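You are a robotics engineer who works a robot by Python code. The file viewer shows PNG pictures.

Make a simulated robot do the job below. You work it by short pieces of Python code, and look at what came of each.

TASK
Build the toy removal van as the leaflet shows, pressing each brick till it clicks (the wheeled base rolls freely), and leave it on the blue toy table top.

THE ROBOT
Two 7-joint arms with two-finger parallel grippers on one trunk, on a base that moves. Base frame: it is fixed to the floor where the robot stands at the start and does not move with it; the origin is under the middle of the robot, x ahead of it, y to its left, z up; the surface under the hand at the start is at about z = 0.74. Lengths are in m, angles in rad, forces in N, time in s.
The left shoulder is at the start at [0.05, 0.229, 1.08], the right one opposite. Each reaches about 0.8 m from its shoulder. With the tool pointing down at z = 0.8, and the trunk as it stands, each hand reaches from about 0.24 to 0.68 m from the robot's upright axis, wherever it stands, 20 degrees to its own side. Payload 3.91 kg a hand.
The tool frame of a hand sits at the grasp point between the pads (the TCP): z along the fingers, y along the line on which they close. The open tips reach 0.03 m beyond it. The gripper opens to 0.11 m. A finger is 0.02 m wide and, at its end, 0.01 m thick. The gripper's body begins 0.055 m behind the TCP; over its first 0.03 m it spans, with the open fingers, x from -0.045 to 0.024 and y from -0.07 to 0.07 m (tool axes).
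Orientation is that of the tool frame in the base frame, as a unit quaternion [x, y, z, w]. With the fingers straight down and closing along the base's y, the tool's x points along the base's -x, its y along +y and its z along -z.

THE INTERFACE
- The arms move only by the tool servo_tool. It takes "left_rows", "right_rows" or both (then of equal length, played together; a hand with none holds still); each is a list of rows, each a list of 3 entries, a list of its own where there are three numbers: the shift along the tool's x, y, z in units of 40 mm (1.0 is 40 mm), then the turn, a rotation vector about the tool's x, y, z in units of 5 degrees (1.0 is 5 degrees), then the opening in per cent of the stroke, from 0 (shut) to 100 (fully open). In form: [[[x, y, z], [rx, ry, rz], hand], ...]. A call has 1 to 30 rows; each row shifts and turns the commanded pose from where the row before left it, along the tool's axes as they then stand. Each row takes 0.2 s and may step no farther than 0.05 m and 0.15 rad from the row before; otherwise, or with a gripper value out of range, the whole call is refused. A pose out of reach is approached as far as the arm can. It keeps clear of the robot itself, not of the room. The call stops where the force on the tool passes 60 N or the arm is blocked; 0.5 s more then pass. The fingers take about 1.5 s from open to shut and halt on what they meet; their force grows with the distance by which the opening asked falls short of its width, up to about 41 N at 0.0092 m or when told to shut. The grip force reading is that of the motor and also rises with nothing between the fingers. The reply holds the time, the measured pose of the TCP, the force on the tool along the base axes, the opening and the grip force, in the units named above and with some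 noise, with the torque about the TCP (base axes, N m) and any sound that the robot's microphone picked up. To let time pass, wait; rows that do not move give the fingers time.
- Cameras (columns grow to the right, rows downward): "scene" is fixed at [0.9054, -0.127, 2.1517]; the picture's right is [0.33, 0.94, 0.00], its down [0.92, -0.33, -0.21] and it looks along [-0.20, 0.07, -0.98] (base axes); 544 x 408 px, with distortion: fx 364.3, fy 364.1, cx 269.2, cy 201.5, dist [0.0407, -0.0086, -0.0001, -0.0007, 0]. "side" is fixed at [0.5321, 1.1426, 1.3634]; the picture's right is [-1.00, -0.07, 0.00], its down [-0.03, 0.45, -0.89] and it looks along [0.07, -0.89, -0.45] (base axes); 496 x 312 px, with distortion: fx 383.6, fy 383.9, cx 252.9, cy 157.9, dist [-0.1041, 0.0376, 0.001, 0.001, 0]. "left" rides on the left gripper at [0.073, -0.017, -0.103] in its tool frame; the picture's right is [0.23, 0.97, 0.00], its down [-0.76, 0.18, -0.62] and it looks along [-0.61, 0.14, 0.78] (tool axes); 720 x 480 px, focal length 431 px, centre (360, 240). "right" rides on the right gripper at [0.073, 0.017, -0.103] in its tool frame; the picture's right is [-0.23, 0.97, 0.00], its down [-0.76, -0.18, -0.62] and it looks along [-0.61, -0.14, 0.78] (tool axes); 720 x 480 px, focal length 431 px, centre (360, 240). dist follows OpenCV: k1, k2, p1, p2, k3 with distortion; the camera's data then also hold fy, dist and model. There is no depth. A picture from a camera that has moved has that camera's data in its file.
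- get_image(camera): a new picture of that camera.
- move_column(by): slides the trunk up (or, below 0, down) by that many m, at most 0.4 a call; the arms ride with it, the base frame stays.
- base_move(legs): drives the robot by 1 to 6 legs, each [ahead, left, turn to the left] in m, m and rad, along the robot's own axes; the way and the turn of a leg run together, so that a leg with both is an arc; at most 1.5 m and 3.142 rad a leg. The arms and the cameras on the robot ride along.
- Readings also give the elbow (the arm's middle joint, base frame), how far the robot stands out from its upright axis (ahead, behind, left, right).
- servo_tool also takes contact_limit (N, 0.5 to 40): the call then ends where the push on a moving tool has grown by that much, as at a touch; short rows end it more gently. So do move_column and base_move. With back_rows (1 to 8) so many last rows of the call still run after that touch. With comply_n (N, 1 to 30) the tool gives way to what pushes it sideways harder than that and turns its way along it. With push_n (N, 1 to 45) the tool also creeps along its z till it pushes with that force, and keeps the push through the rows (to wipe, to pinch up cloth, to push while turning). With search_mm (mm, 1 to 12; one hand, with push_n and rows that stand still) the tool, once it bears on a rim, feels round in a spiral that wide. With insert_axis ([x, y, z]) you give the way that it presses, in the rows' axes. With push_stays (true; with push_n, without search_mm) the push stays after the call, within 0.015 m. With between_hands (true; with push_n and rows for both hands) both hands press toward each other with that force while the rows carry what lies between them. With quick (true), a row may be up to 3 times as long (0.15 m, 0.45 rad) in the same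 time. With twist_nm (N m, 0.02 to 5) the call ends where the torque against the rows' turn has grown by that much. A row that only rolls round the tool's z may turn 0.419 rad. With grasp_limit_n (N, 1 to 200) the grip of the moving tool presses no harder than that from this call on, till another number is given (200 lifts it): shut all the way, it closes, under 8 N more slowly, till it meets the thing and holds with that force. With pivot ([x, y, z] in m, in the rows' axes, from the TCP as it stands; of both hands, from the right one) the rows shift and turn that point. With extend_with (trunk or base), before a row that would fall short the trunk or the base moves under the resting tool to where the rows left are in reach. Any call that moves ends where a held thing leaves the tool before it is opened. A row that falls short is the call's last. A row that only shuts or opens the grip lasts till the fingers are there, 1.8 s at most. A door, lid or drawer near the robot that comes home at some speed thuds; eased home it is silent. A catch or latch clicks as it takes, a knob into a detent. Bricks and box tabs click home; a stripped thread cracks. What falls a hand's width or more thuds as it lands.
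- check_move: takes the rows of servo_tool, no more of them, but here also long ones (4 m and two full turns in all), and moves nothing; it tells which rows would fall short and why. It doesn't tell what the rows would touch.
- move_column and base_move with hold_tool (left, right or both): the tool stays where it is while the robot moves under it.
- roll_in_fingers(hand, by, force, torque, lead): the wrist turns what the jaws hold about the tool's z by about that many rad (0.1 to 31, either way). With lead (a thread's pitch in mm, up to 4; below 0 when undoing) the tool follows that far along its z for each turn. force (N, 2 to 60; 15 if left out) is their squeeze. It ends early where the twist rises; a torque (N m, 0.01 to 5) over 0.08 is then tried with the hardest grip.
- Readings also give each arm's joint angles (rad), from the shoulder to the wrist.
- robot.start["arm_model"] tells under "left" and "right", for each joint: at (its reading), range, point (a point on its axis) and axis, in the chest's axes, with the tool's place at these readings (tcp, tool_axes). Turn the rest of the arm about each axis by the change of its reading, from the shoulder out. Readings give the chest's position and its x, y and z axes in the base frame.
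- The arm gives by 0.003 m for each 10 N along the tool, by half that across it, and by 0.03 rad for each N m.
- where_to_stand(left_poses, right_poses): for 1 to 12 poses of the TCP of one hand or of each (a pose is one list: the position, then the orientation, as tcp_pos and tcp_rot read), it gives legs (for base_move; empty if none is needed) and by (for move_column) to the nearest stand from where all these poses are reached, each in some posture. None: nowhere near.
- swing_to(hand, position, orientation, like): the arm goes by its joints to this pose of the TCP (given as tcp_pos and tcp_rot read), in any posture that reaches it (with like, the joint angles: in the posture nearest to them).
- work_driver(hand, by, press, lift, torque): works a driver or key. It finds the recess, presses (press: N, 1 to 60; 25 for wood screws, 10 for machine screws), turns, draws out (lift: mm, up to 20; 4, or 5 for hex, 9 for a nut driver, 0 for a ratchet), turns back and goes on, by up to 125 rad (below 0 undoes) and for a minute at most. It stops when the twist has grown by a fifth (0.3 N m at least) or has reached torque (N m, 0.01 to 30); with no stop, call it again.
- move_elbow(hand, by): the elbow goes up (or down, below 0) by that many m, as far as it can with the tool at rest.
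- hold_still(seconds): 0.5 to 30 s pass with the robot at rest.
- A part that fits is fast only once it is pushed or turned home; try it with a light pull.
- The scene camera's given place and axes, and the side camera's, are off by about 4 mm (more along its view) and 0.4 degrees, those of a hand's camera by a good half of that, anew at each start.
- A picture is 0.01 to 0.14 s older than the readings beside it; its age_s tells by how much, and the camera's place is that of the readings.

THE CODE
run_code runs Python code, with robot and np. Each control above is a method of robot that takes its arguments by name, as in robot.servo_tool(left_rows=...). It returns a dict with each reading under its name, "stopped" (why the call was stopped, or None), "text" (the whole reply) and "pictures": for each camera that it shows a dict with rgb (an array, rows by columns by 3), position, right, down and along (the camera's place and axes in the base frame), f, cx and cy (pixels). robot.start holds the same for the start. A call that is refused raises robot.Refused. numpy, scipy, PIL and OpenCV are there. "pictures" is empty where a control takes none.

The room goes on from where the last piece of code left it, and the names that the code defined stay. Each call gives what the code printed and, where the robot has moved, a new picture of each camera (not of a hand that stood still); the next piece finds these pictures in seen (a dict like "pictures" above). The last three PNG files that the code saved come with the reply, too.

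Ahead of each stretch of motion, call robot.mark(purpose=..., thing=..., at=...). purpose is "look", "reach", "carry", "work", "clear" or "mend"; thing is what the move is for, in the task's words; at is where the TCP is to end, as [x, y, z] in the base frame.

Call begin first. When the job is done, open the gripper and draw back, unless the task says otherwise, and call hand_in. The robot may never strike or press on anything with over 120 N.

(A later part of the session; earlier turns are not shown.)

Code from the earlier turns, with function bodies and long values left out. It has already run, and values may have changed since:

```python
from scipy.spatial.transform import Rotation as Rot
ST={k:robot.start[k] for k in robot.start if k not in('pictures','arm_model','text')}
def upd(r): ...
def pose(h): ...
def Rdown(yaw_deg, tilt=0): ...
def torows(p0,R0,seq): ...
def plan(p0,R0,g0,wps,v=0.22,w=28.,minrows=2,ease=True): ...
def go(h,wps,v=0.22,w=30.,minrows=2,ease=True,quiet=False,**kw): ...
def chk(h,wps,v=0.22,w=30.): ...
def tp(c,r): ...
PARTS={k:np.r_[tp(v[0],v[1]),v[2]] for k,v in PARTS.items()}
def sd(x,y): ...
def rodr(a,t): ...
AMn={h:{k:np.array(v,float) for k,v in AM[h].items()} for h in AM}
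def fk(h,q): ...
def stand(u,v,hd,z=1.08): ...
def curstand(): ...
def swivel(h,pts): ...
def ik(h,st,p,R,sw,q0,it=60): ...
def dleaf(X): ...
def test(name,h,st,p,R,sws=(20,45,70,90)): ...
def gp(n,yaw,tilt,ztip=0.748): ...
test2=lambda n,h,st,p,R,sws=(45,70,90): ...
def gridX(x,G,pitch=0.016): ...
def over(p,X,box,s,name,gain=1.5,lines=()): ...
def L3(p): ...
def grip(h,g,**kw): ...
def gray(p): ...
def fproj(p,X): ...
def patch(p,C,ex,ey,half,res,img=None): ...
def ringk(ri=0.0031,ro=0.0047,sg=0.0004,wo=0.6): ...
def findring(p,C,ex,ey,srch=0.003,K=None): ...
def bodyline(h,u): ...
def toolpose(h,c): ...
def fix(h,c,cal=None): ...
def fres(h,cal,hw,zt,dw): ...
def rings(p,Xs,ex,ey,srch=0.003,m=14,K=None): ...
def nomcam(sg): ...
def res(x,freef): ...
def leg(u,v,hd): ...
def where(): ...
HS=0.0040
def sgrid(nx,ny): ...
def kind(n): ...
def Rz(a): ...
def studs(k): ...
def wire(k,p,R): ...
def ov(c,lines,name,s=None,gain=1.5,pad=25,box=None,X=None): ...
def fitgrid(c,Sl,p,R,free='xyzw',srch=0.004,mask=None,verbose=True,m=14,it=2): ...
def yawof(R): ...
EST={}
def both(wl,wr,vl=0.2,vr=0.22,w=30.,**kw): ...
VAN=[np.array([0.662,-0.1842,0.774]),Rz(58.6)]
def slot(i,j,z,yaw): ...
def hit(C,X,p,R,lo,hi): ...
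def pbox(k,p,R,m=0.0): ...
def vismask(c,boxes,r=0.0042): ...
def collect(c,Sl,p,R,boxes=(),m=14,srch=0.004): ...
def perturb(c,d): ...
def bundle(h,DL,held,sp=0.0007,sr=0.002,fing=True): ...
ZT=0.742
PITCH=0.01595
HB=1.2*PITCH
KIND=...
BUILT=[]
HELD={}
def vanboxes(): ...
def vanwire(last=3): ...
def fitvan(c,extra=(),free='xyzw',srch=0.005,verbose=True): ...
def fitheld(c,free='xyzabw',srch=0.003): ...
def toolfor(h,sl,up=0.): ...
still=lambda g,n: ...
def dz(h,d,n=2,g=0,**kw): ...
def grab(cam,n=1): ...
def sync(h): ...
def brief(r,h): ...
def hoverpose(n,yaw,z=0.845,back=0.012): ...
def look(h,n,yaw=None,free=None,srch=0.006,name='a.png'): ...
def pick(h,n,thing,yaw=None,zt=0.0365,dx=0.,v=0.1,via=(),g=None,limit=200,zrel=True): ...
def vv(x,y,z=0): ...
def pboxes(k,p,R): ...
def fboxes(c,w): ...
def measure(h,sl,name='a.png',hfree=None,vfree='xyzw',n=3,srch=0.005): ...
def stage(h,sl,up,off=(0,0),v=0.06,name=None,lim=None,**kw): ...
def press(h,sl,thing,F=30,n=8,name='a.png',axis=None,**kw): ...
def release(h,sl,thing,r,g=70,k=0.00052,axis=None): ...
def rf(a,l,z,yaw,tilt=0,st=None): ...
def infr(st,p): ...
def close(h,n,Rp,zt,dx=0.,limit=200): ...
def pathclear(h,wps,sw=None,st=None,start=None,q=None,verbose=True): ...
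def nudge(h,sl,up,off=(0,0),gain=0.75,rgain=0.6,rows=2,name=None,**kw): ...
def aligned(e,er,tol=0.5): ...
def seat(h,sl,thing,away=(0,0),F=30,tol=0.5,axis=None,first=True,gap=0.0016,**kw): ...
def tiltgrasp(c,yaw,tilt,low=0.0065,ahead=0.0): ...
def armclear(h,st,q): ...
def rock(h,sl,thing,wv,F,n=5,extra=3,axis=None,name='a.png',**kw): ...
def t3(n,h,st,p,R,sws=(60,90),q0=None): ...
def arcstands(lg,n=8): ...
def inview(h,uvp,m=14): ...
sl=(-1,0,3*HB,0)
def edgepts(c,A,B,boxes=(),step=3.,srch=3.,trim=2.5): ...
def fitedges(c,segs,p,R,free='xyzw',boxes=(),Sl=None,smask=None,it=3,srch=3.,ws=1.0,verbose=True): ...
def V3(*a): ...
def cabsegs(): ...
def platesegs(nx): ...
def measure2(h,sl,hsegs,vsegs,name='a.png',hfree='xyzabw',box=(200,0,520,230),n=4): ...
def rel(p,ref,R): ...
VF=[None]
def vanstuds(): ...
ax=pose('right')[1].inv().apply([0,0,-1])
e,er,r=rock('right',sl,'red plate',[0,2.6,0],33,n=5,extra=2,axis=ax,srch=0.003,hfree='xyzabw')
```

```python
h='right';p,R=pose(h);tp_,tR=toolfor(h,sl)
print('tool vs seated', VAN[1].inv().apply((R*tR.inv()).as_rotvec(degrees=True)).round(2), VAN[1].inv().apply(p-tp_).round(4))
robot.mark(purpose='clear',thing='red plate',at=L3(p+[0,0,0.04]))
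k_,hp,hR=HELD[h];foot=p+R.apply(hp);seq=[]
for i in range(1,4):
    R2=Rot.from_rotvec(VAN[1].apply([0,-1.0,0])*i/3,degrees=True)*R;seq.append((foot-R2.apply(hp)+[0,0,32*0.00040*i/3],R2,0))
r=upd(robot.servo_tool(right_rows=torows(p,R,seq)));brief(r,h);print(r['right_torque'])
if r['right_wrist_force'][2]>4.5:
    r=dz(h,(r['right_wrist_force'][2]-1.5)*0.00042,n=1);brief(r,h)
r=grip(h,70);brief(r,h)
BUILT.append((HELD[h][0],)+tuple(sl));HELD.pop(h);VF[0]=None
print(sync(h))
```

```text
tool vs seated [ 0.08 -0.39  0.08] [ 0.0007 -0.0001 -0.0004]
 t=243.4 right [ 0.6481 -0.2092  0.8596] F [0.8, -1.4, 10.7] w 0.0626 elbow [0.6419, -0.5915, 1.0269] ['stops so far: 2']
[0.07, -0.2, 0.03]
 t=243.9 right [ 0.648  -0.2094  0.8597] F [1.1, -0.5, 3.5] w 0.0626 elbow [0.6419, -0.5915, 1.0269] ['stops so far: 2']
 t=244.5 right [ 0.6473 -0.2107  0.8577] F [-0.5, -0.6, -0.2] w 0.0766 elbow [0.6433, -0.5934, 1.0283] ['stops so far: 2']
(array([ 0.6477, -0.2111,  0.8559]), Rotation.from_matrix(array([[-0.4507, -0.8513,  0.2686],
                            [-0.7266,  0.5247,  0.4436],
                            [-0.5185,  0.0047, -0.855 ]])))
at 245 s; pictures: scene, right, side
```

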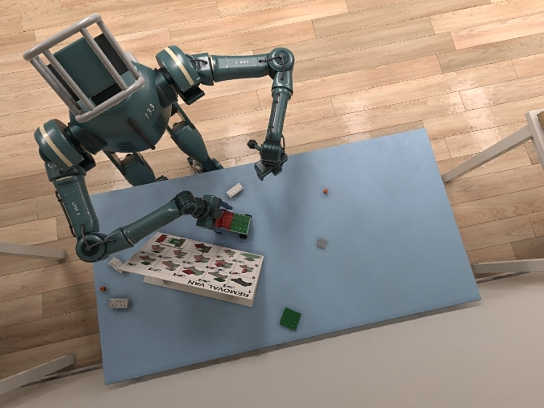

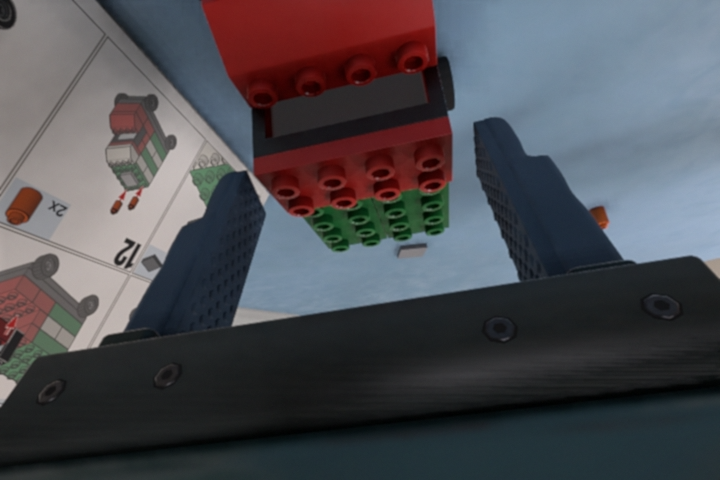

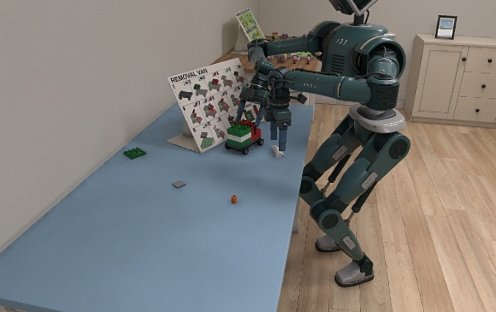

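```python
c=fix('right',grab('right',3));fitvan(c,fboxes(c,ST['right_width']))
ov(c,vanwire(2),'a.png',box=(100,0,640,330),s=2,gain=2)
st=curstand();q0=np.array(ST['right_joint angles']);print(AMn['right']['range'].round(2).tolist(), swivel('right',fk('right',q0)[2]))
for i in(1,3):
  for yw in(0,180):
    for tilt in (0,15):
      sp,sR=slot(i,0,3*HB,yw);R=Rdown(yawof(sR),tilt);
      qq=q0.copy()
      if yw==180: qq[6]+=np.pi
      t3('i%d y%d t%d'%(i,yw,tilt),'right',st,sp+[0,0,0.0365+0.01],R,sws=(80,100),q0=qq)
for n,yws in(('w2',(-58.6,121.4)),('w3',(-20.5,159.5))):
  for yw in yws:
    qq=q0.copy();qq[6]=0 if yw<0 else -2.5
    t3(n+' %d'%yw,'right',st,np.r_[PARTS[n][:2]+[0.003,0.003],0.7785],Rdown(yw),sws=(60,80,100),q0=qq)
```

```text
fit n=23 rms=0.38 [ 0.6615 -0.1898  0.7716] ypr [58.29  0.    0.  ]
[[-1.15, 2.97], [-0.4, 2.57], [-2.57, 2.57], [0.03, 2.51], [-2.86, 2.86], [-2.01, 2.01], [-3.0, 3.0]] 94.45691511525845
  i1 y0 t0 sw 80 err 0.0000 [ 1.65 -0.07 -1.72  1.1  -1.43  1.47 -2.71] [0.102 0.112 0.135 0.078]
  i1 y0 t0 sw 100 err 0.0000 [ 1.47 -0.06 -1.43  1.1  -1.73  1.65 -2.71] [0.077 0.087 0.135 0.078]
  i1 y0 t15 sw 80 err 0.0000 [ 1.66  0.09 -1.73  1.4  -1.61  1.22 -2.53] [0.075 0.085 0.134 0.079]
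  i1 y0 t15 sw 100 err 0.0000 [ 1.44  0.09 -1.44  1.4  -1.87  1.44 -2.57] [0.041 0.051 0.134 0.079]
  i1 y180 t0 sw 80 err 0.0000 [ 1.65 -0.07 -1.72  1.1  -1.43  1.47  0.44] [0.102 0.112 0.135 0.078]
  i1 y180 t0 sw 100 err 0.0000 [ 1.47 -0.06 -1.43  1.1  -1.73  1.65  0.43] [0.077 0.087 0.135 0.078]
  i1 y180 t15 sw 80 err 0.0000 [ 1.6  -0.29 -1.73  0.66 -1.36  1.75  0.22] [0.147 0.157 0.134 0.078]
  i1 y180 t15 sw 100 err 0.0000 [ 1.49 -0.29 -1.44  0.66 -1.69  1.86  0.23] [0.134 0.144 0.134 0.078]
  i3 y0 t0 sw 80 err 0.0000 [ 1.63 -0.2  -1.73  0.84 -1.42  1.49 -2.83] [0.129 0.139 0.136 0.078]
  i3 y0 t0 sw 100 err 0.0000 [ 1.49 -0.2  -1.43  0.84 -1.74  1.63 -2.83] [0.11  0.12  0.136 0.078]
  i3 y0 t15 sw 80 err 0.0000 [ 1.64 -0.01 -1.73  1.21 -1.57  1.22 -2.62] [0.089 0.099 0.134 0.079]
  i3 y0 t15 sw 100 err 0.0000 [ 1.45 -0.   -1.44  1.21 -1.85  1.42 -2.65] [0.061 0.071 0.134 0.079]
  i3 y180 t0 sw 80 err 0.0000 [ 1.63 -0.2  -1.73  0.84 -1.42  1.49  0.31] [0.129 0.139 0.136 0.078]
  i3 y180 t0 sw 100 err 0.0000 [ 1.49 -0.19 -1.43  0.84 -1.74  1.63  0.31] [0.11  0.12  0.136 0.078]
  i3 y180 t15 sw 80 err 0.8592 [ 2.7   0.26  2.57  2.18 -0.16  1.51  1.57] [0.314 0.136 0.141 0.14 ]
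  i3 y180 t15 sw 100 err 0.6447 [ 1.63 -0.4   2.57  0.46 -2.33  2.01 -2.82] [ 0.148 -0.008 -0.003  0.054]
  w2 -58   sw 60 err 0.3909 [ 2.97  1.28 -2.57  2.51 -1.7   1.   -1.02] [0.325 0.204 0.101 0.058]
  w2 -58   sw 80 err 0.0000 [ 1.43  1.41 -1.78  2.05 -1.76  1.27 -1.14] [0.305 0.059 0.064 0.029]
  w2 -58   sw 100 err 0.0000 [ 0.26  1.25 -0.44  2.05 -1.92  1.56 -1.23] [0.304 0.059 0.064 0.029]
  w2 121   sw 60 err 0.2473 [ 2.33  1.22 -2.57  1.98 -1.35  1.03 -3.  ] [0.3   0.043 0.026 0.001]
  w2 121   sw 80 err 0.1284 [ 1.45  1.41 -1.81  2.05 -1.76  1.27 -3.  ] [0.305 0.059 0.064 0.037]
  w2 121   sw 100 err 0.1363 [ 0.27  1.26 -0.46  2.05 -1.92  1.56 -3.  ] [0.304 0.059 0.064 0.034]
  w3 -20   sw 60 err 0.0000 [ 1.87  1.04 -2.37  1.44 -1.32  1.06 -2.21] [0.243 0.094 0.102 0.096]
  w3 -20   sw 80 err 0.0000 [ 1.44  1.14 -1.72  1.44 -1.59  1.29 -2.18] [0.252 0.096 0.102 0.096]
  w3 -20   sw 100 err 0.0000 [ 0.93  1.09 -1.    1.44 -1.85  1.52 -2.21] [0.252 0.097 0.102 0.096]
  w3 159   sw 60 err 0.2348 [ 1.86  1.04 -2.36  1.44 -1.33  1.07 -3.  ] [0.244 0.094 0.102 0.114]
  w3 159   sw 80 err 0.2320 [ 1.44  1.14 -1.72  1.44 -1.59  1.29 -3.  ] [0.252 0.096 0.102 0.114]
  w3 159   sw 100 err 0.2353 [ 0.94  1.1  -1.02  1.44 -1.84  1.52 -3.  ] [0.252 0.097 0.102 0.114]
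at 245 s; pictures: a.png
```

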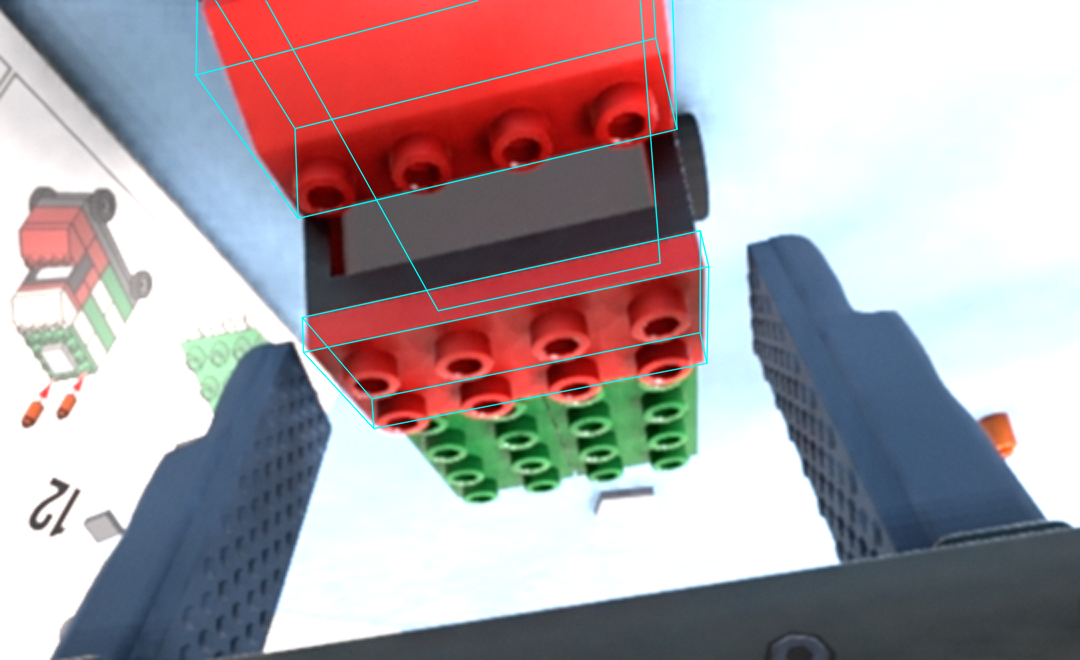

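```python
p,R=pose('right')
EST['w2']=(np.array([0.666,-0.644,ZT]),Rz(-58.6))
hp_,hR_=hoverpose('w2',-58.6,0.85)
wps=[(p+[-0.008,-0.014,0.04],Rdown(58,28),73),(np.array([0.605,-0.35,0.945]),Rdown(25,12),73),(np.array([0.60,-0.52,0.965]),Rdown(-22,0),73),(np.array([0.635,-0.635,0.925]),Rdown(-55),73),(hp_,hR_,73)]
print(hp_)
pathclear('right',wps);pathclear('right',wps,sw=80)
print(chk('right',wps))
```

```text
[ 0.6597 -0.6338  0.85  ]
   leaflet clearance (upper,fore,wrist,hand) [0.037 0.042 0.057 0.014] ik err 0.0000 sw 94 
   qmin [ 0.78  0.35 -1.55  1.84 -2.07  1.22 -2.3 ] qmax [ 1.7   1.48 -0.84  2.29 -1.34  1.75 -1.13]
   leaflet clearance (upper,fore,wrist,hand) [0.066 0.059 0.057 0.014] ik err 0.1516 sw 80 
   qmin [ 1.66  0.33 -2.57  1.84 -1.96  1.04 -2.2 ] qmax [ 2.97  1.42 -1.66  2.29 -1.25  1.52 -1.12]
every row is in reach
at 245 s; pictures: scene, side
```

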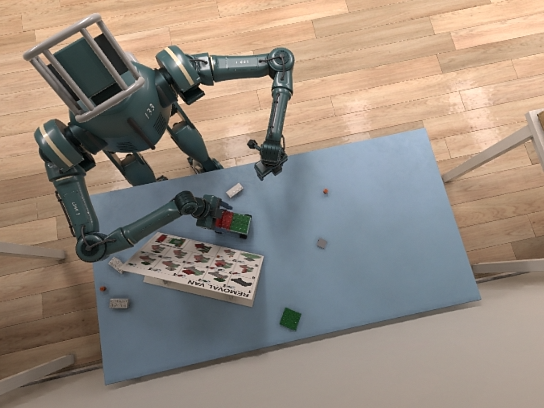

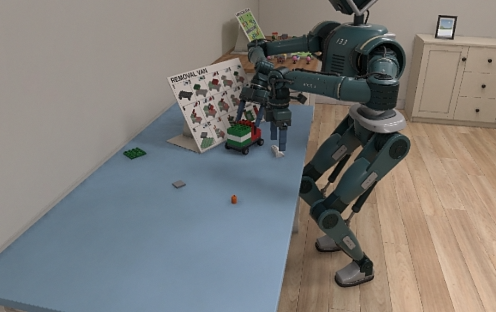

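```python
def stepclear(h,wps,sw=None,start=None,q=None,st=None):
    st=st or curstand();q=np.array(ST[h+'_joint angles']) if q is None else q
    sw=swivel(h,fk(h,q)[2]) if sw is None else sw
    p0,R0=start or pose(h)
    for p,R,g in plan(p0,R0,0,wps,0.2,35):
        q,e,s=ik(h,st,p,R,sw,q,30);print(p.round(3),'%5.0f'%yawof(R),armclear(h,st,q).round(3),'%.3f'%e,q.round(2))
wps=[(p+[-0.008,-0.014,0.04],Rdown(58,28),73),(np.array([0.60,-0.35,0.945]),Rdown(30,12),73),(np.array([0.585,-0.52,0.965]),Rdown(-10,0),73),(np.array([0.61,-0.645,0.93]),Rdown(-42),73),(hp_+[-0.005,-0.012,0],hR_,73)]
stepclear('right',wps)
print(chk('right',wps))
```

```text
[ 0.644 -0.217  0.874]  -122 [0.037 0.042 0.13  0.079] 0.000 [ 1.45  0.35 -1.55  1.84 -2.07  1.22 -2.3 ]
[ 0.636 -0.236  0.9  ]  -125 [0.045 0.05  0.142 0.089] 0.000 [ 1.5   0.37 -1.51  1.89 -1.98  1.32 -2.26]
[ 0.628 -0.262  0.91 ]  -131 [0.055 0.059 0.144 0.087] 0.000 [ 1.52  0.41 -1.48  1.96 -1.92  1.41 -2.15]
[ 0.619 -0.289  0.921]  -137 [0.066 0.067 0.146 0.087] 0.000 [ 1.54  0.45 -1.46  2.02 -1.85  1.5  -2.04]
[ 0.611 -0.315  0.931]  -142 [0.078 0.077 0.147 0.087] 0.000 [ 1.57  0.49 -1.43  2.07 -1.77  1.58 -1.94]
[ 0.603 -0.342  0.942]  -148 [0.092 0.088 0.147 0.088] 0.000 [ 1.59  0.54 -1.4   2.11 -1.69  1.65 -1.84]
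[ 0.598 -0.369  0.947]  -155 [0.111 0.099 0.141 0.084] 0.000 [ 1.6   0.61 -1.39  2.16 -1.62  1.69 -1.74]
[ 0.596 -0.397  0.951]  -161 [0.134 0.11  0.131 0.078] 0.000 [ 1.61  0.69 -1.38  2.21 -1.56  1.7  -1.66]
[ 0.593 -0.425  0.954]  -168 [0.16  0.122 0.121 0.073] 0.000 [ 1.62  0.78 -1.37  2.25 -1.51  1.71 -1.58]
[ 0.591 -0.453  0.957]  -174 [0.189 0.132 0.111 0.073] 0.000 [ 1.64  0.88 -1.36  2.28 -1.45  1.72 -1.52]
[ 0.588 -0.481  0.96 ]   179 [0.217 0.142 0.101 0.076] 0.000 [ 1.66  0.98 -1.36  2.31 -1.39  1.73 -1.47]
[ 0.586 -0.509  0.964]   173 [0.245 0.149 0.095 0.079] 0.000 [ 1.69  1.08 -1.38  2.33 -1.34  1.74 -1.43]
[ 0.588 -0.536  0.96 ]   166 [0.269 0.148 0.087 0.07 ] 0.000 [ 1.7   1.19 -1.4   2.34 -1.33  1.74 -1.41]
[ 0.594 -0.563  0.953]   159 [0.29  0.14  0.08  0.052] 0.000 [ 1.71  1.29 -1.44  2.35 -1.36  1.73 -1.39]
[ 0.599 -0.59   0.946]   152 [0.305 0.134 0.08  0.033] 0.000 [ 1.72  1.39 -1.47  2.35 -1.38  1.72 -1.38]
[ 0.604 -0.616  0.938]   145 [0.316 0.133 0.086 0.05 ] 0.000 [ 1.73  1.49 -1.52  2.33 -1.41  1.71 -1.38]
[ 0.61  -0.643  0.931]   139 [0.322 0.135 0.097 0.071] 0.000 [ 1.73  1.57 -1.54  2.31 -1.45  1.71 -1.37]
[ 0.627 -0.645  0.899]   132 [0.32  0.108 0.084 0.055] 0.000 [ 1.06  1.55 -1.    2.26 -1.54  1.63 -1.29]
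[ 0.646 -0.646  0.866]   125 [0.315 0.081 0.075 0.046] 0.000 [ 0.53  1.46 -0.54  2.19 -1.65  1.62 -1.2 ]
[ 0.655 -0.646  0.85 ]   121 [0.312 0.071 0.07  0.047] 0.000 [ 0.55  1.43 -0.6   2.15 -1.7   1.59 -1.16]
every row is in reach
at 245 s; pictures: scene, side
```

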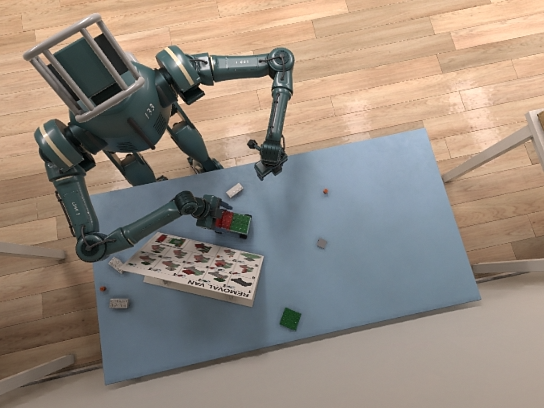

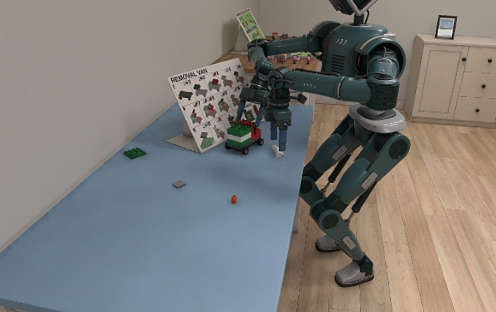

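```python
wps=[(p+[-0.008,-0.014,0.04],Rdown(58,28),73),(np.array([0.60,-0.35,0.945]),Rdown(30,12),73),(np.array([0.583,-0.52,0.96]),Rdown(-10,0),73),(np.array([0.605,-0.64,0.925]),Rdown(-42),73),(hp_+[-0.005,-0.012,0],hR_,73)]
robot.mark(purpose='reach',thing='white brick',at=[0.666,-0.644,0.778])
r=go('right',wps,v=0.19,w=35,quiet=True);brief(r,'right');print(r['right_joint angles'])
print(look('right','w2',-58.6,srch=0.008)[2:])
```

```text
t=249.0 right [ 0.6567 -0.6444  0.8521] F [0.5, 0.4, -0.6] w 0.0804 elbow [0.4702, -0.8786, 1.0671] ['stops so far: 2']
[1.365, 1.482, -1.47, 2.147, -1.649, 1.496, -1.147]
   fit n=8 rms=0.08 [ 0.6678 -0.639   0.7426] ypr [-55.19   0.     0.  ]
(np.float64(0.08107901852897402), 8)
at 249 s; pictures: scene, right, side, a.png
```

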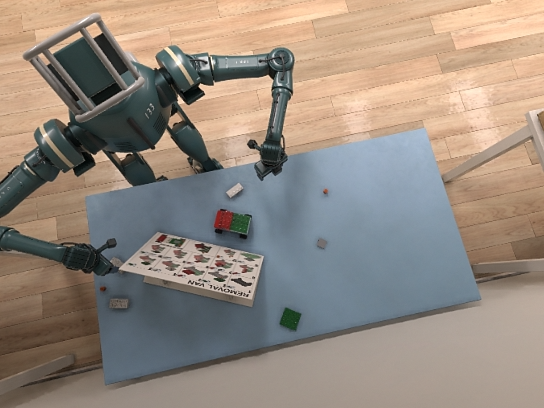

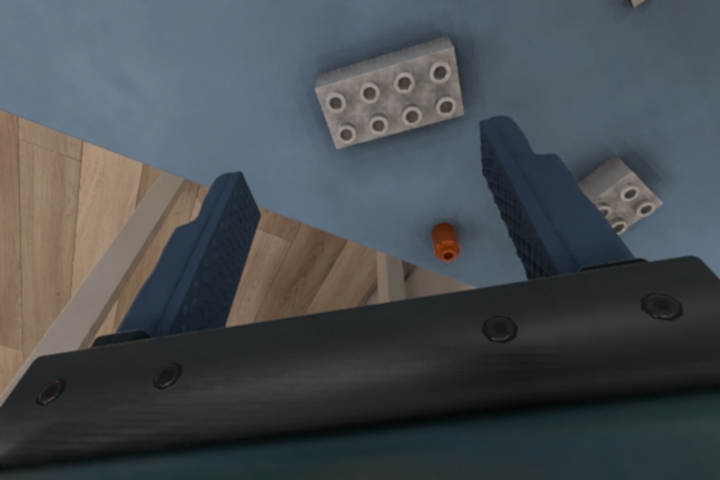

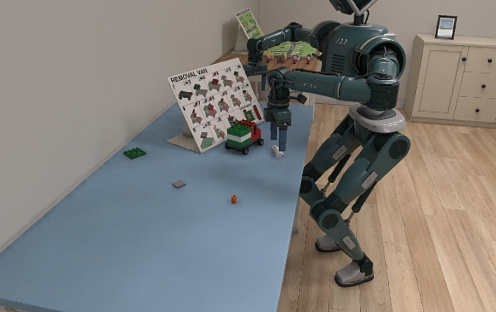

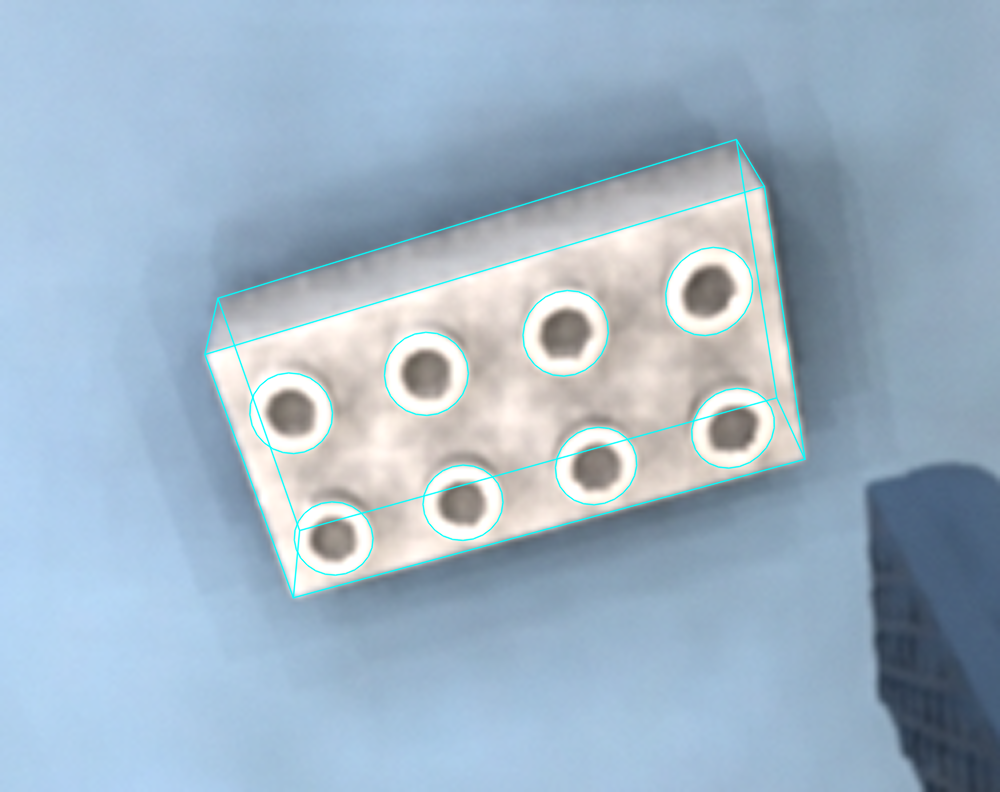

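```python
c=look.c
pp,RR,rms,m=fitgrid(c,studs('round'),EST['or1'][0],Rz(0),'xy',0.008);print(pp);ov(c,wire('round',pp,RR),'b.png',pad=25,s=8,gain=1.8)
EST['or1']=(pp,Rz(0))
tg=np.r_[EST['w2'][0][:2],ZT+0.0365]
stepclear('right',[(tg+[0,0,0.03],Rdown(-55.2),73),(tg,Rdown(-55.2),73)])
print(KIND)
```

```text
fit n=1 rms=0.00 [ 0.733  -0.7141  0.742 ] ypr [0. 0. 0.]
[ 0.733  -0.7141  0.742 ]
[ 0.661 -0.643  0.835]   123 [0.311 0.061 0.064 0.041] 0.000 [ 1.14  1.46 -1.3   2.12 -1.69  1.47 -1.17]
[ 0.668 -0.639  0.798]   125 [0.304 0.053 0.058 0.027] 0.000 [ 0.91  1.4  -1.15  2.06 -1.78  1.41 -1.22]
[ 0.668 -0.639  0.778]   125 [0.303 0.054 0.059 0.026] 0.000 [ 0.8   1.38 -1.09  2.04 -1.82  1.39 -1.22]
{'24': (2, 4, 0.019139999999999997, array([[-0.5, -1.5],
       [-0.5, -0.5],
       [-0.5,  0.5],
       [-0.5,  1.5],
       [ 0.5, -1.5],
       [ 0.5, -0.5],
       [ 0.5,  0.5],
       [ 0.5,  1.5]])), '14': (1, 4, 0.019139999999999997, array([[ 0. , -1.5],
       [ 0. , -0.5],
       [ 0. ,  0.5],
       [ 0. ,  1.5]])), 'win': (1, 4, 0.038279999999999995, array([[ 0. , -1.5],
       [ 0. , -0.5],
       [ 0. ,  0.5],
       [ 0. ,  1.5]])), 'slope': (2, 4, 0.019139999999999997, array([[ 0.5, -1.5],
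       [ 0.5, -0.5],
       [ 0.5,  0.5],
       [ 0.5,  1.5]])), 'p24': (2, 4, 0.006379999999999999, array([[-0.5, -1.5],
       [-0.5, -0.5],
       [-0.5,  0.5],
       [-0.5,  1.5],
       [ 0.5, -1.5],
       [ 0.5, -0.5],
       [ 0.5,  0.5],
       [ 0.5,  1.5]])), 'p44': (4, 4, 0.006379999999999999, array([[-1.5, -1.5],
       [-1.5, -0.5],
       [-1.5,  0.5],
       [-1.5,  1.5],
       [-0.5, -1.5],
       [-0.5, -0.5],
       [-0.5,  0.5],
       [-0.5,  1.5],
       [ 0.5, -1.5],
       [ 0.5, -0.5],
       [ 0.5,  0.5],
       [ 0.5,  1.5],
       [ 1.5, -1.5],
       [ 1.5, -0.5],
       [ 1.5,  0.5],
       [ 1.5,  1.5]])), 'tile': (2, 2, 0.006379999999999999, array([], shape=(0, 2), dtype=float64)), 'round': (1, 1, 0.019139999999999997, array([[0., 0.]]))}
at 249 s; pictures: b.png
```

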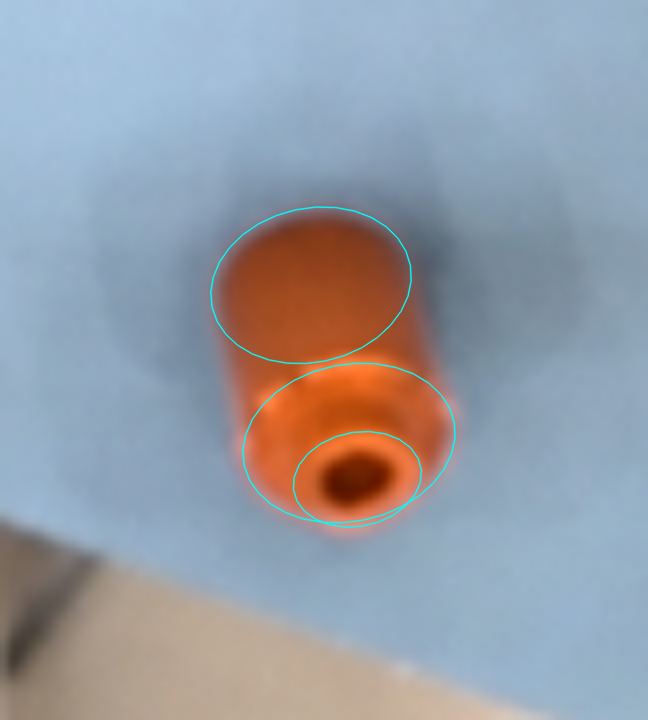

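```python
c=pick('right','w2','white brick',-55)
k,hp,hR=HELD['right'];pt,Rt=c['tool'];ov(c,wire(k,pt+Rt.apply(hp),Rt*hR),'a.png',gain=1.6,pad=50,s=3)
sl=(1,0,3*HB,180)
tp_,tR=toolfor('right',sl,0.028);tp_=tp_+vv(0.004,0)
p,R=pose('right')
wps=[(p+[-0.008,-0.002,0.05],R,0),(np.array([0.605,-0.635,0.91]),Rdown(-58),0),(np.array([0.578,-0.52,0.95]),Rdown(-72),0),(np.array([0.60,-0.34,0.95]),Rdown(-100),0),(tp_+[-0.01,-0.02,0.028],Rdown(-120),0),(tp_,tR,0)]
stepclear('right',wps);print(chk('right',wps))
```

```text
t=250.3 right [ 0.6668 -0.639   0.7792] F [0.2, 0.6, -0.1] w 0.0804 elbow [0.491, -0.8676, 1.0501] ['stops so far: 2']
   width 0.0625 41.1 None
   held n=8 rms=0.15 [ 0.18 -0.01 36.49] rot [ 0.01 -0.28  0.08]
[ 0.665 -0.641  0.797]   125 [0.306 0.056 0.061 0.031] 0.000 [ 1.36  1.42 -1.66  2.07 -1.73  1.33 -1.21]
[ 0.656 -0.641  0.834]   125 [0.312 0.063 0.066 0.045] 0.000 [ 1.85  1.46 -2.05  2.14 -1.65  1.38 -1.19]
[ 0.635 -0.639  0.866]   124 [0.319 0.088 0.069 0.041] 0.021 [ 2.5   1.47 -2.57  2.23 -1.58  1.43 -1.14]
[ 0.613 -0.636  0.898]   122 [0.321 0.112 0.087 0.057] 0.002 [ 2.57  1.55 -2.53  2.32 -1.53  1.59 -1.07]
[ 0.6   -0.613  0.918]   119 [0.324 0.192 0.099 0.036] 0.117 [ 2.97  1.43 -2.57  2.4  -1.4   1.53 -0.92]
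[ 0.592 -0.578  0.93 ]   115 [0.311 0.126 0.077 0.041] 0.000 [ 2.4   1.32 -2.27  2.39 -1.37  1.51 -0.71]
[ 0.583 -0.542  0.942]   111 [0.292 0.139 0.083 0.033] 0.000 [ 2.17  1.2  -1.99  2.39 -1.32  1.52 -0.5 ]
[ 0.58  -0.506  0.95 ]   106 [0.264 0.15  0.093 0.048] 0.000 [ 2.03  1.07 -1.81  2.36 -1.3   1.54 -0.29]
[ 0.584 -0.468  0.95 ]   100 [0.229 0.144 0.103 0.058] 0.000 [ 1.93  0.93 -1.72  2.28 -1.31  1.54 -0.1 ]
[ 0.589 -0.43   0.95 ]    94 [0.192 0.136 0.117 0.069] 0.000 [ 1.87  0.79 -1.67  2.2  -1.33  1.54  0.06]
[ 0.594 -0.392  0.95 ]    88 [0.159 0.127 0.131 0.08 ] 0.000 [ 1.84  0.66 -1.64  2.1  -1.34  1.55  0.2 ]
[ 0.598 -0.354  0.95 ]    82 [0.131 0.119 0.145 0.092] 0.000 [ 1.81  0.53 -1.62  1.99 -1.35  1.55  0.32]
[ 0.609 -0.317  0.946]    77 [0.109 0.11  0.151 0.096] 0.000 [ 1.78  0.42 -1.62  1.85 -1.37  1.55  0.39]
[ 0.624 -0.283  0.939]    72 [0.094 0.102 0.152 0.097] 0.000 [ 1.76  0.31 -1.62  1.7  -1.39  1.55  0.43]
[ 0.639 -0.248  0.932]    67 [0.088 0.098 0.154 0.097] 0.000 [ 1.74  0.2  -1.63  1.53 -1.41  1.55  0.45]
[ 0.654 -0.213  0.925]    63 [0.093 0.103 0.156 0.099] 0.000 [ 1.71  0.08 -1.64  1.34 -1.42  1.55  0.46]
[ 0.666 -0.184  0.909]    59 [0.102 0.112 0.151 0.094] 0.000 [ 1.68 -0.03 -1.65  1.16 -1.44  1.53  0.45]
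[ 0.672 -0.173  0.894]    58 [0.105 0.115 0.145 0.087] 0.000 [ 1.65 -0.07 -1.67  1.08 -1.45  1.51  0.43]
every row is in reach
at 251 s; pictures: scene, right, side, a.png
```

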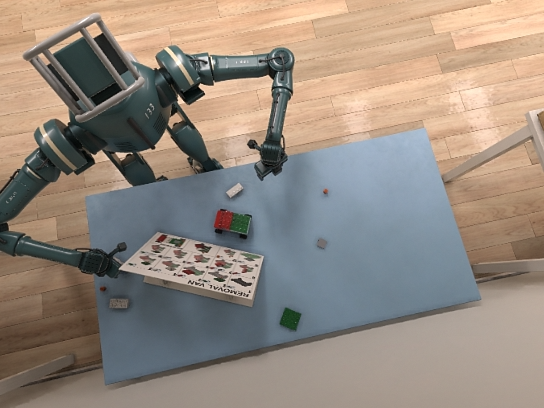

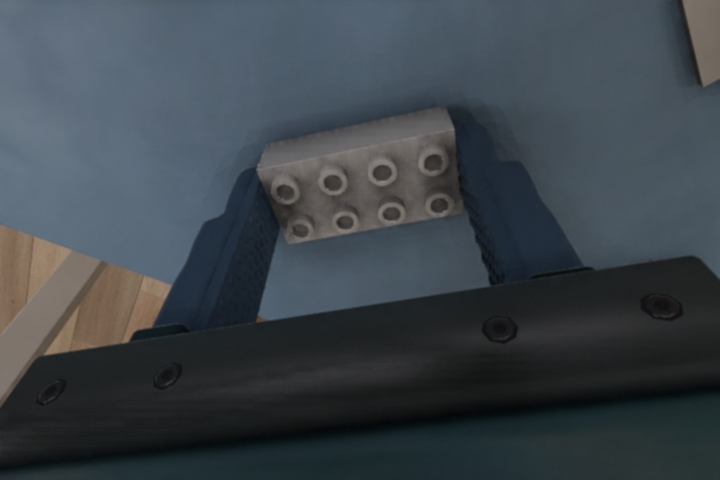

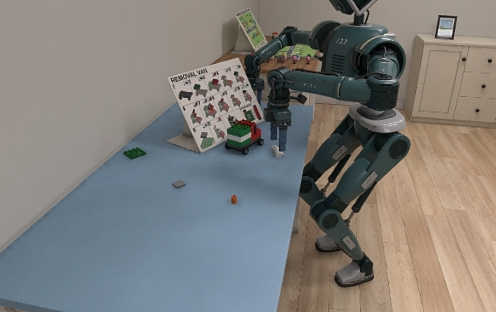

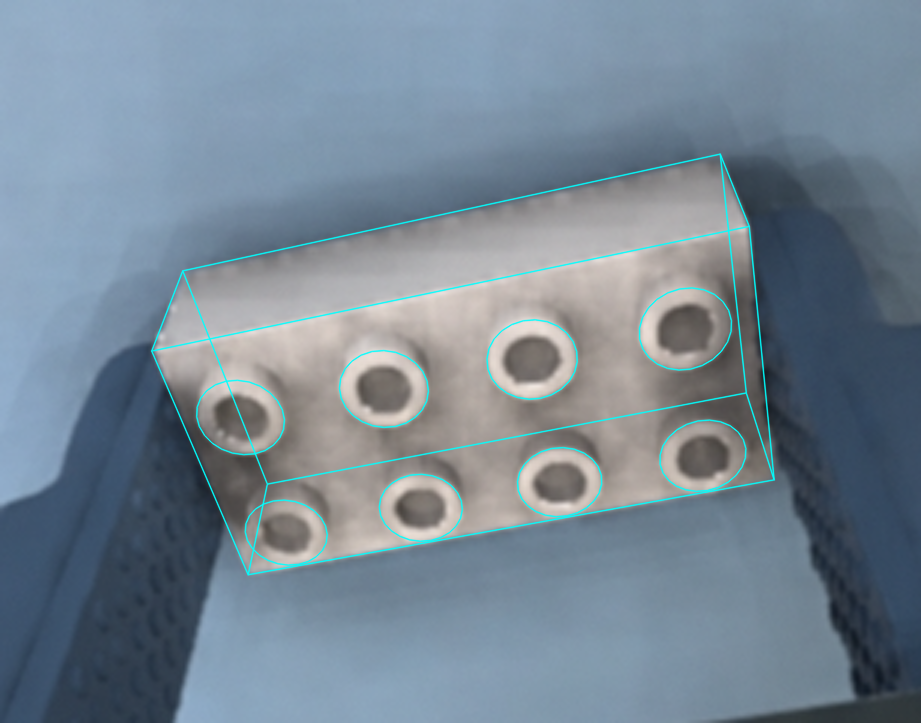

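```python
wps=[(p+[-0.008,-0.002,0.05],R,0),(np.array([0.60,-0.635,0.915]),Rdown(-55),0),(np.array([0.578,-0.53,0.965]),Rdown(-66),0),(np.array([0.60,-0.34,0.955]),Rdown(-98),0),(tp_+[-0.01,-0.02,0.028],Rdown(-120),0),(tp_,tR,0)]
pathclear('right',wps)
robot.mark(purpose='carry',thing='white brick',at=L3(toolfor('right',sl)[0]))
r=go('right',wps,v=0.16,w=30,quiet=True);brief(r,'right');print(r['right_joint angles'])
e,er=measure('right',sl,'a.png')
```

```text
leaflet clearance (upper,fore,wrist,hand) [0.089 0.056 0.061 0.031] ik err 0.1070 sw 83 
   qmin [ 1.37 -0.07 -2.57  1.08 -1.73  1.33 -1.21] qmax [ 2.97  1.57 -1.61  2.41 -1.25  1.61  0.46]
 t=256.3 right [ 0.6698 -0.1725  0.8925] F [1.0, 0.2, -0.7] w 0.0625 elbow [0.6111, -0.4682, 1.078] ['stops so far: 2']
[1.583, -0.077, -1.566, 1.073, -1.573, 1.58, 0.438]
   held n=8 rms=0.09 [ 0.25 -0.01 36.33] rot [ 0.01 -0.28  0.09]
!! van fit poor 0 9
   OFFSET mm (rear,near,up) [ 4.34  3.   26.79] deg [-0.44 -0.11 -0.22]
at 256 s; pictures: scene, right, side, a.png
```

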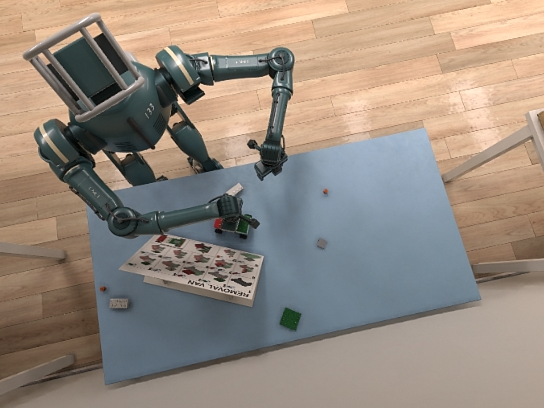

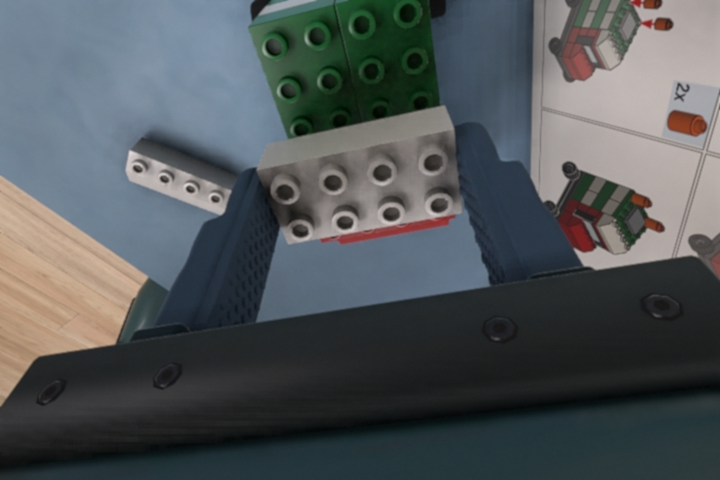

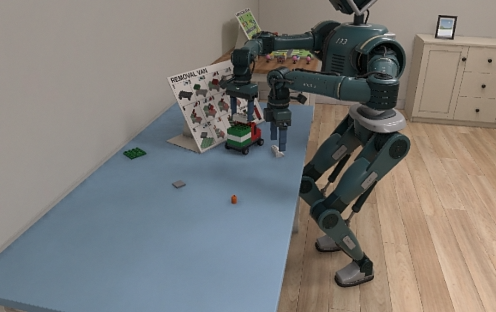

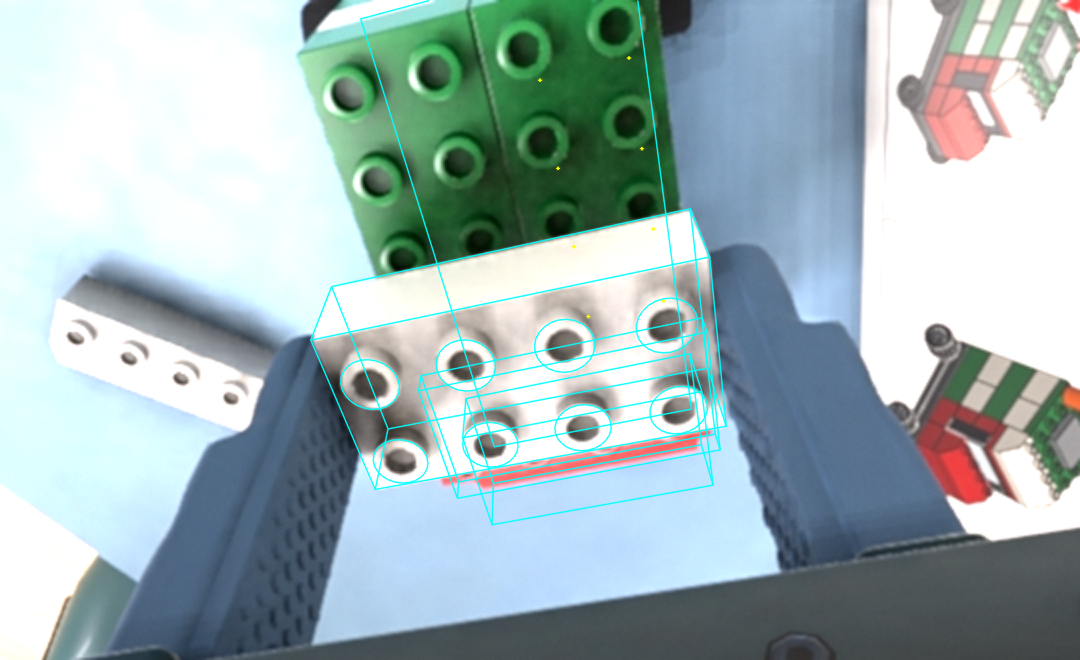

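```python
c=measure.c;old=VAN[0].copy()
# back-project two clear studs to get a start value
def bp(c,u,z):
    from scipy.optimize import least_squares as ls
    s=ls(lambda x:fproj(c,np.array([[x[0],x[1],z]]))[0]-u,VAN[0][:2]);return np.r_[s.x,z]
zt_=0.774+3*HB+HS
for u in([274,46],[317,36],[362,24],[408,12],[288,91],[415,61]):
    X=bp(c,np.array(u,float),zt_);print(u,X.round(4),(VAN[1].inv().apply(X-VAN[0])/PITCH).round(2))
```

```text
[274, 46] [ 0.6727 -0.1238  0.8354] [3.89 1.58 4.  ]
[317, 36] [ 0.6859 -0.1323  0.8354] [3.87 0.6  4.  ]
[362, 24] [ 0.6997 -0.1406  0.8354] [ 3.88 -0.41  4.  ]
[408, 12] [ 0.7133 -0.149   0.8354] [ 3.88 -1.41  4.  ]
[288, 91] [ 0.6638 -0.1374  0.8354] [2.87 1.61 4.  ]
[415, 61] [ 0.7046 -0.1628  0.8354] [ 2.86 -1.41  4.  ]
at 256 s; pictures: none, as the robot has not moved
```

```python
VAN[0]=VAN[0]+vv(0.38*PITCH,0.1*PITCH);VAN[0][2]=0.774
e,er=measure('right',sl,'a.png')
```

```text
held n=8 rms=0.09 [ 0.25 -0.01 36.33] rot [ 0.01 -0.28  0.09]
   fit n=7 rms=0.07 [ 0.6632 -0.1839  0.7738] ypr [58.28  0.    0.  ]
   OFFSET mm (rear,near,up) [-1.52  1.29 24.59] deg [-0.44 -0.11 -0.21]
at 256 s; pictures: a.png
```

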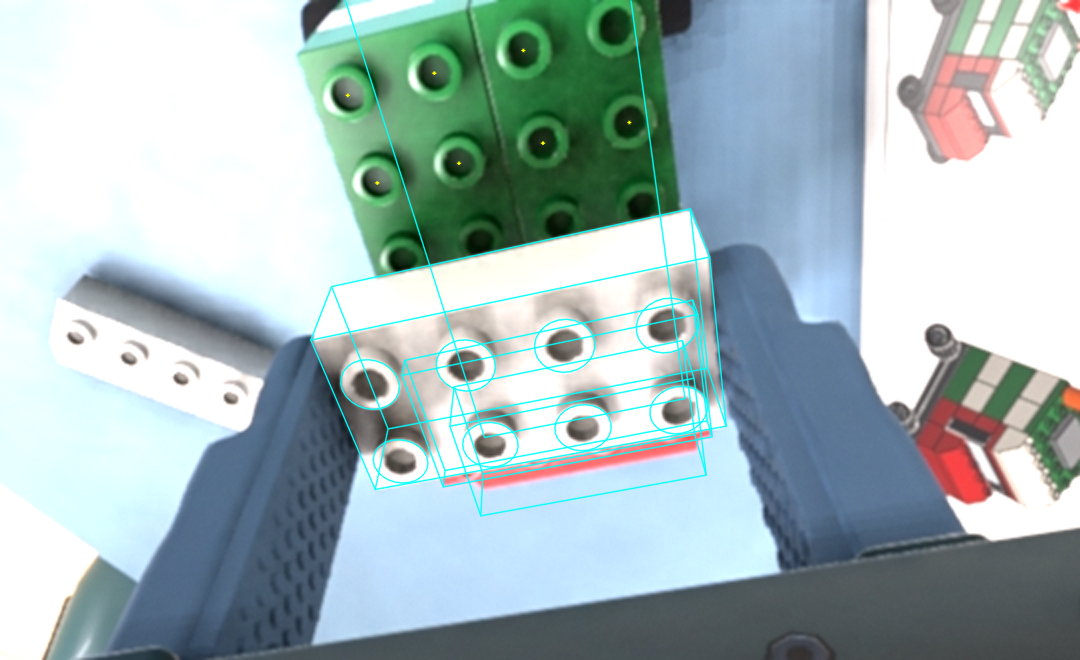

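```python
e,er,r=seat('right',sl,'white brick',away=(1,0),F=30)
```

```text
t=257.5 right [ 0.6727 -0.1704  0.875 ] F [-0.3, 0.0, -0.4] w 0.0625 elbow [0.6141, -0.464, 1.0717] ['stops so far: 2']
   held n=8 rms=0.10 [ 0.23 -0.01 36.35] rot [ 0.01 -0.28  0.07]
   fit n=12 rms=0.19 [ 0.6631 -0.1848  0.7734] ypr [58.03  0.    0.  ]
   OFFSET mm (rear,near,up) [ 1.53 -0.41  6.98] deg [-0.17  0.17  0.37]
 t=258.2 right [ 0.6708 -0.1704  0.8721] F [-0.4, -1.0, 0.2] w 0.0625 elbow [0.6111, -0.4662, 1.0716] ['stops so far: 2']
   held n=8 rms=0.11 [ 0.24 -0.01 36.33] rot [ 0.01 -0.28  0.07]
   fit n=12 rms=0.16 [ 0.6648 -0.1845  0.7727] ypr [58.08  0.    0.  ]
   OFFSET mm (rear,near,up) [0.26 0.59 4.51] deg [-0.3   0.11  0.38]
 t=258.9 right [ 0.6736 -0.1712  0.872 ] F [0.4, -0.3, -0.1] w 0.0625 elbow [0.6111, -0.4662, 1.0716] ['stops so far: 2']
   held n=8 rms=0.11 [ 0.24 -0.01 36.33] rot [ 0.01 -0.28  0.07]
   fit n=12 rms=0.18 [ 0.6644 -0.1842  0.7736] ypr [58.06  0.    0.  ]
   OFFSET mm (rear,near,up) [ 0.51 -0.62  4.5 ] deg [-0.3   0.07 -0.02]
 t=259.6 right [ 0.6722 -0.1704  0.8718] F [-0.8, 0.5, -1.1] w 0.0625 elbow [0.6111, -0.4662, 1.0716] ['stops so far: 2']
   held n=8 rms=0.11 [ 0.24 -0.01 36.33] rot [ 0.01 -0.28  0.06]
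   fit n=12 rms=0.18 [ 0.6636 -0.1847  0.7734] ypr [58.17  0.    0.  ]
   OFFSET mm (rear,near,up) [0.23 0.04 4.4 ] deg [-0.24  0.17 -0.18]
 t=261.4 right [ 0.6731 -0.1691  0.8681] F [0.1, -0.1, 30.1] w 0.0625 elbow [0.6134, -0.4643, 1.0649] ['heard: click', 'stops so far: 2']
   torque [-0.26, 0.02, 0.04]
   held n=8 rms=0.13 [ 0.26 -0.   36.28] rot [ 0.01 -0.28  0.07]
   fit n=12 rms=0.22 [ 0.6654 -0.182   0.774 ] ypr [57.96  0.    0.  ]
   OFFSET mm (rear,near,up) [ 0.18 -0.01  0.27] deg [-0.14 -0.36  0.09]
at 261 s; pictures: scene, right, side, a.png
```

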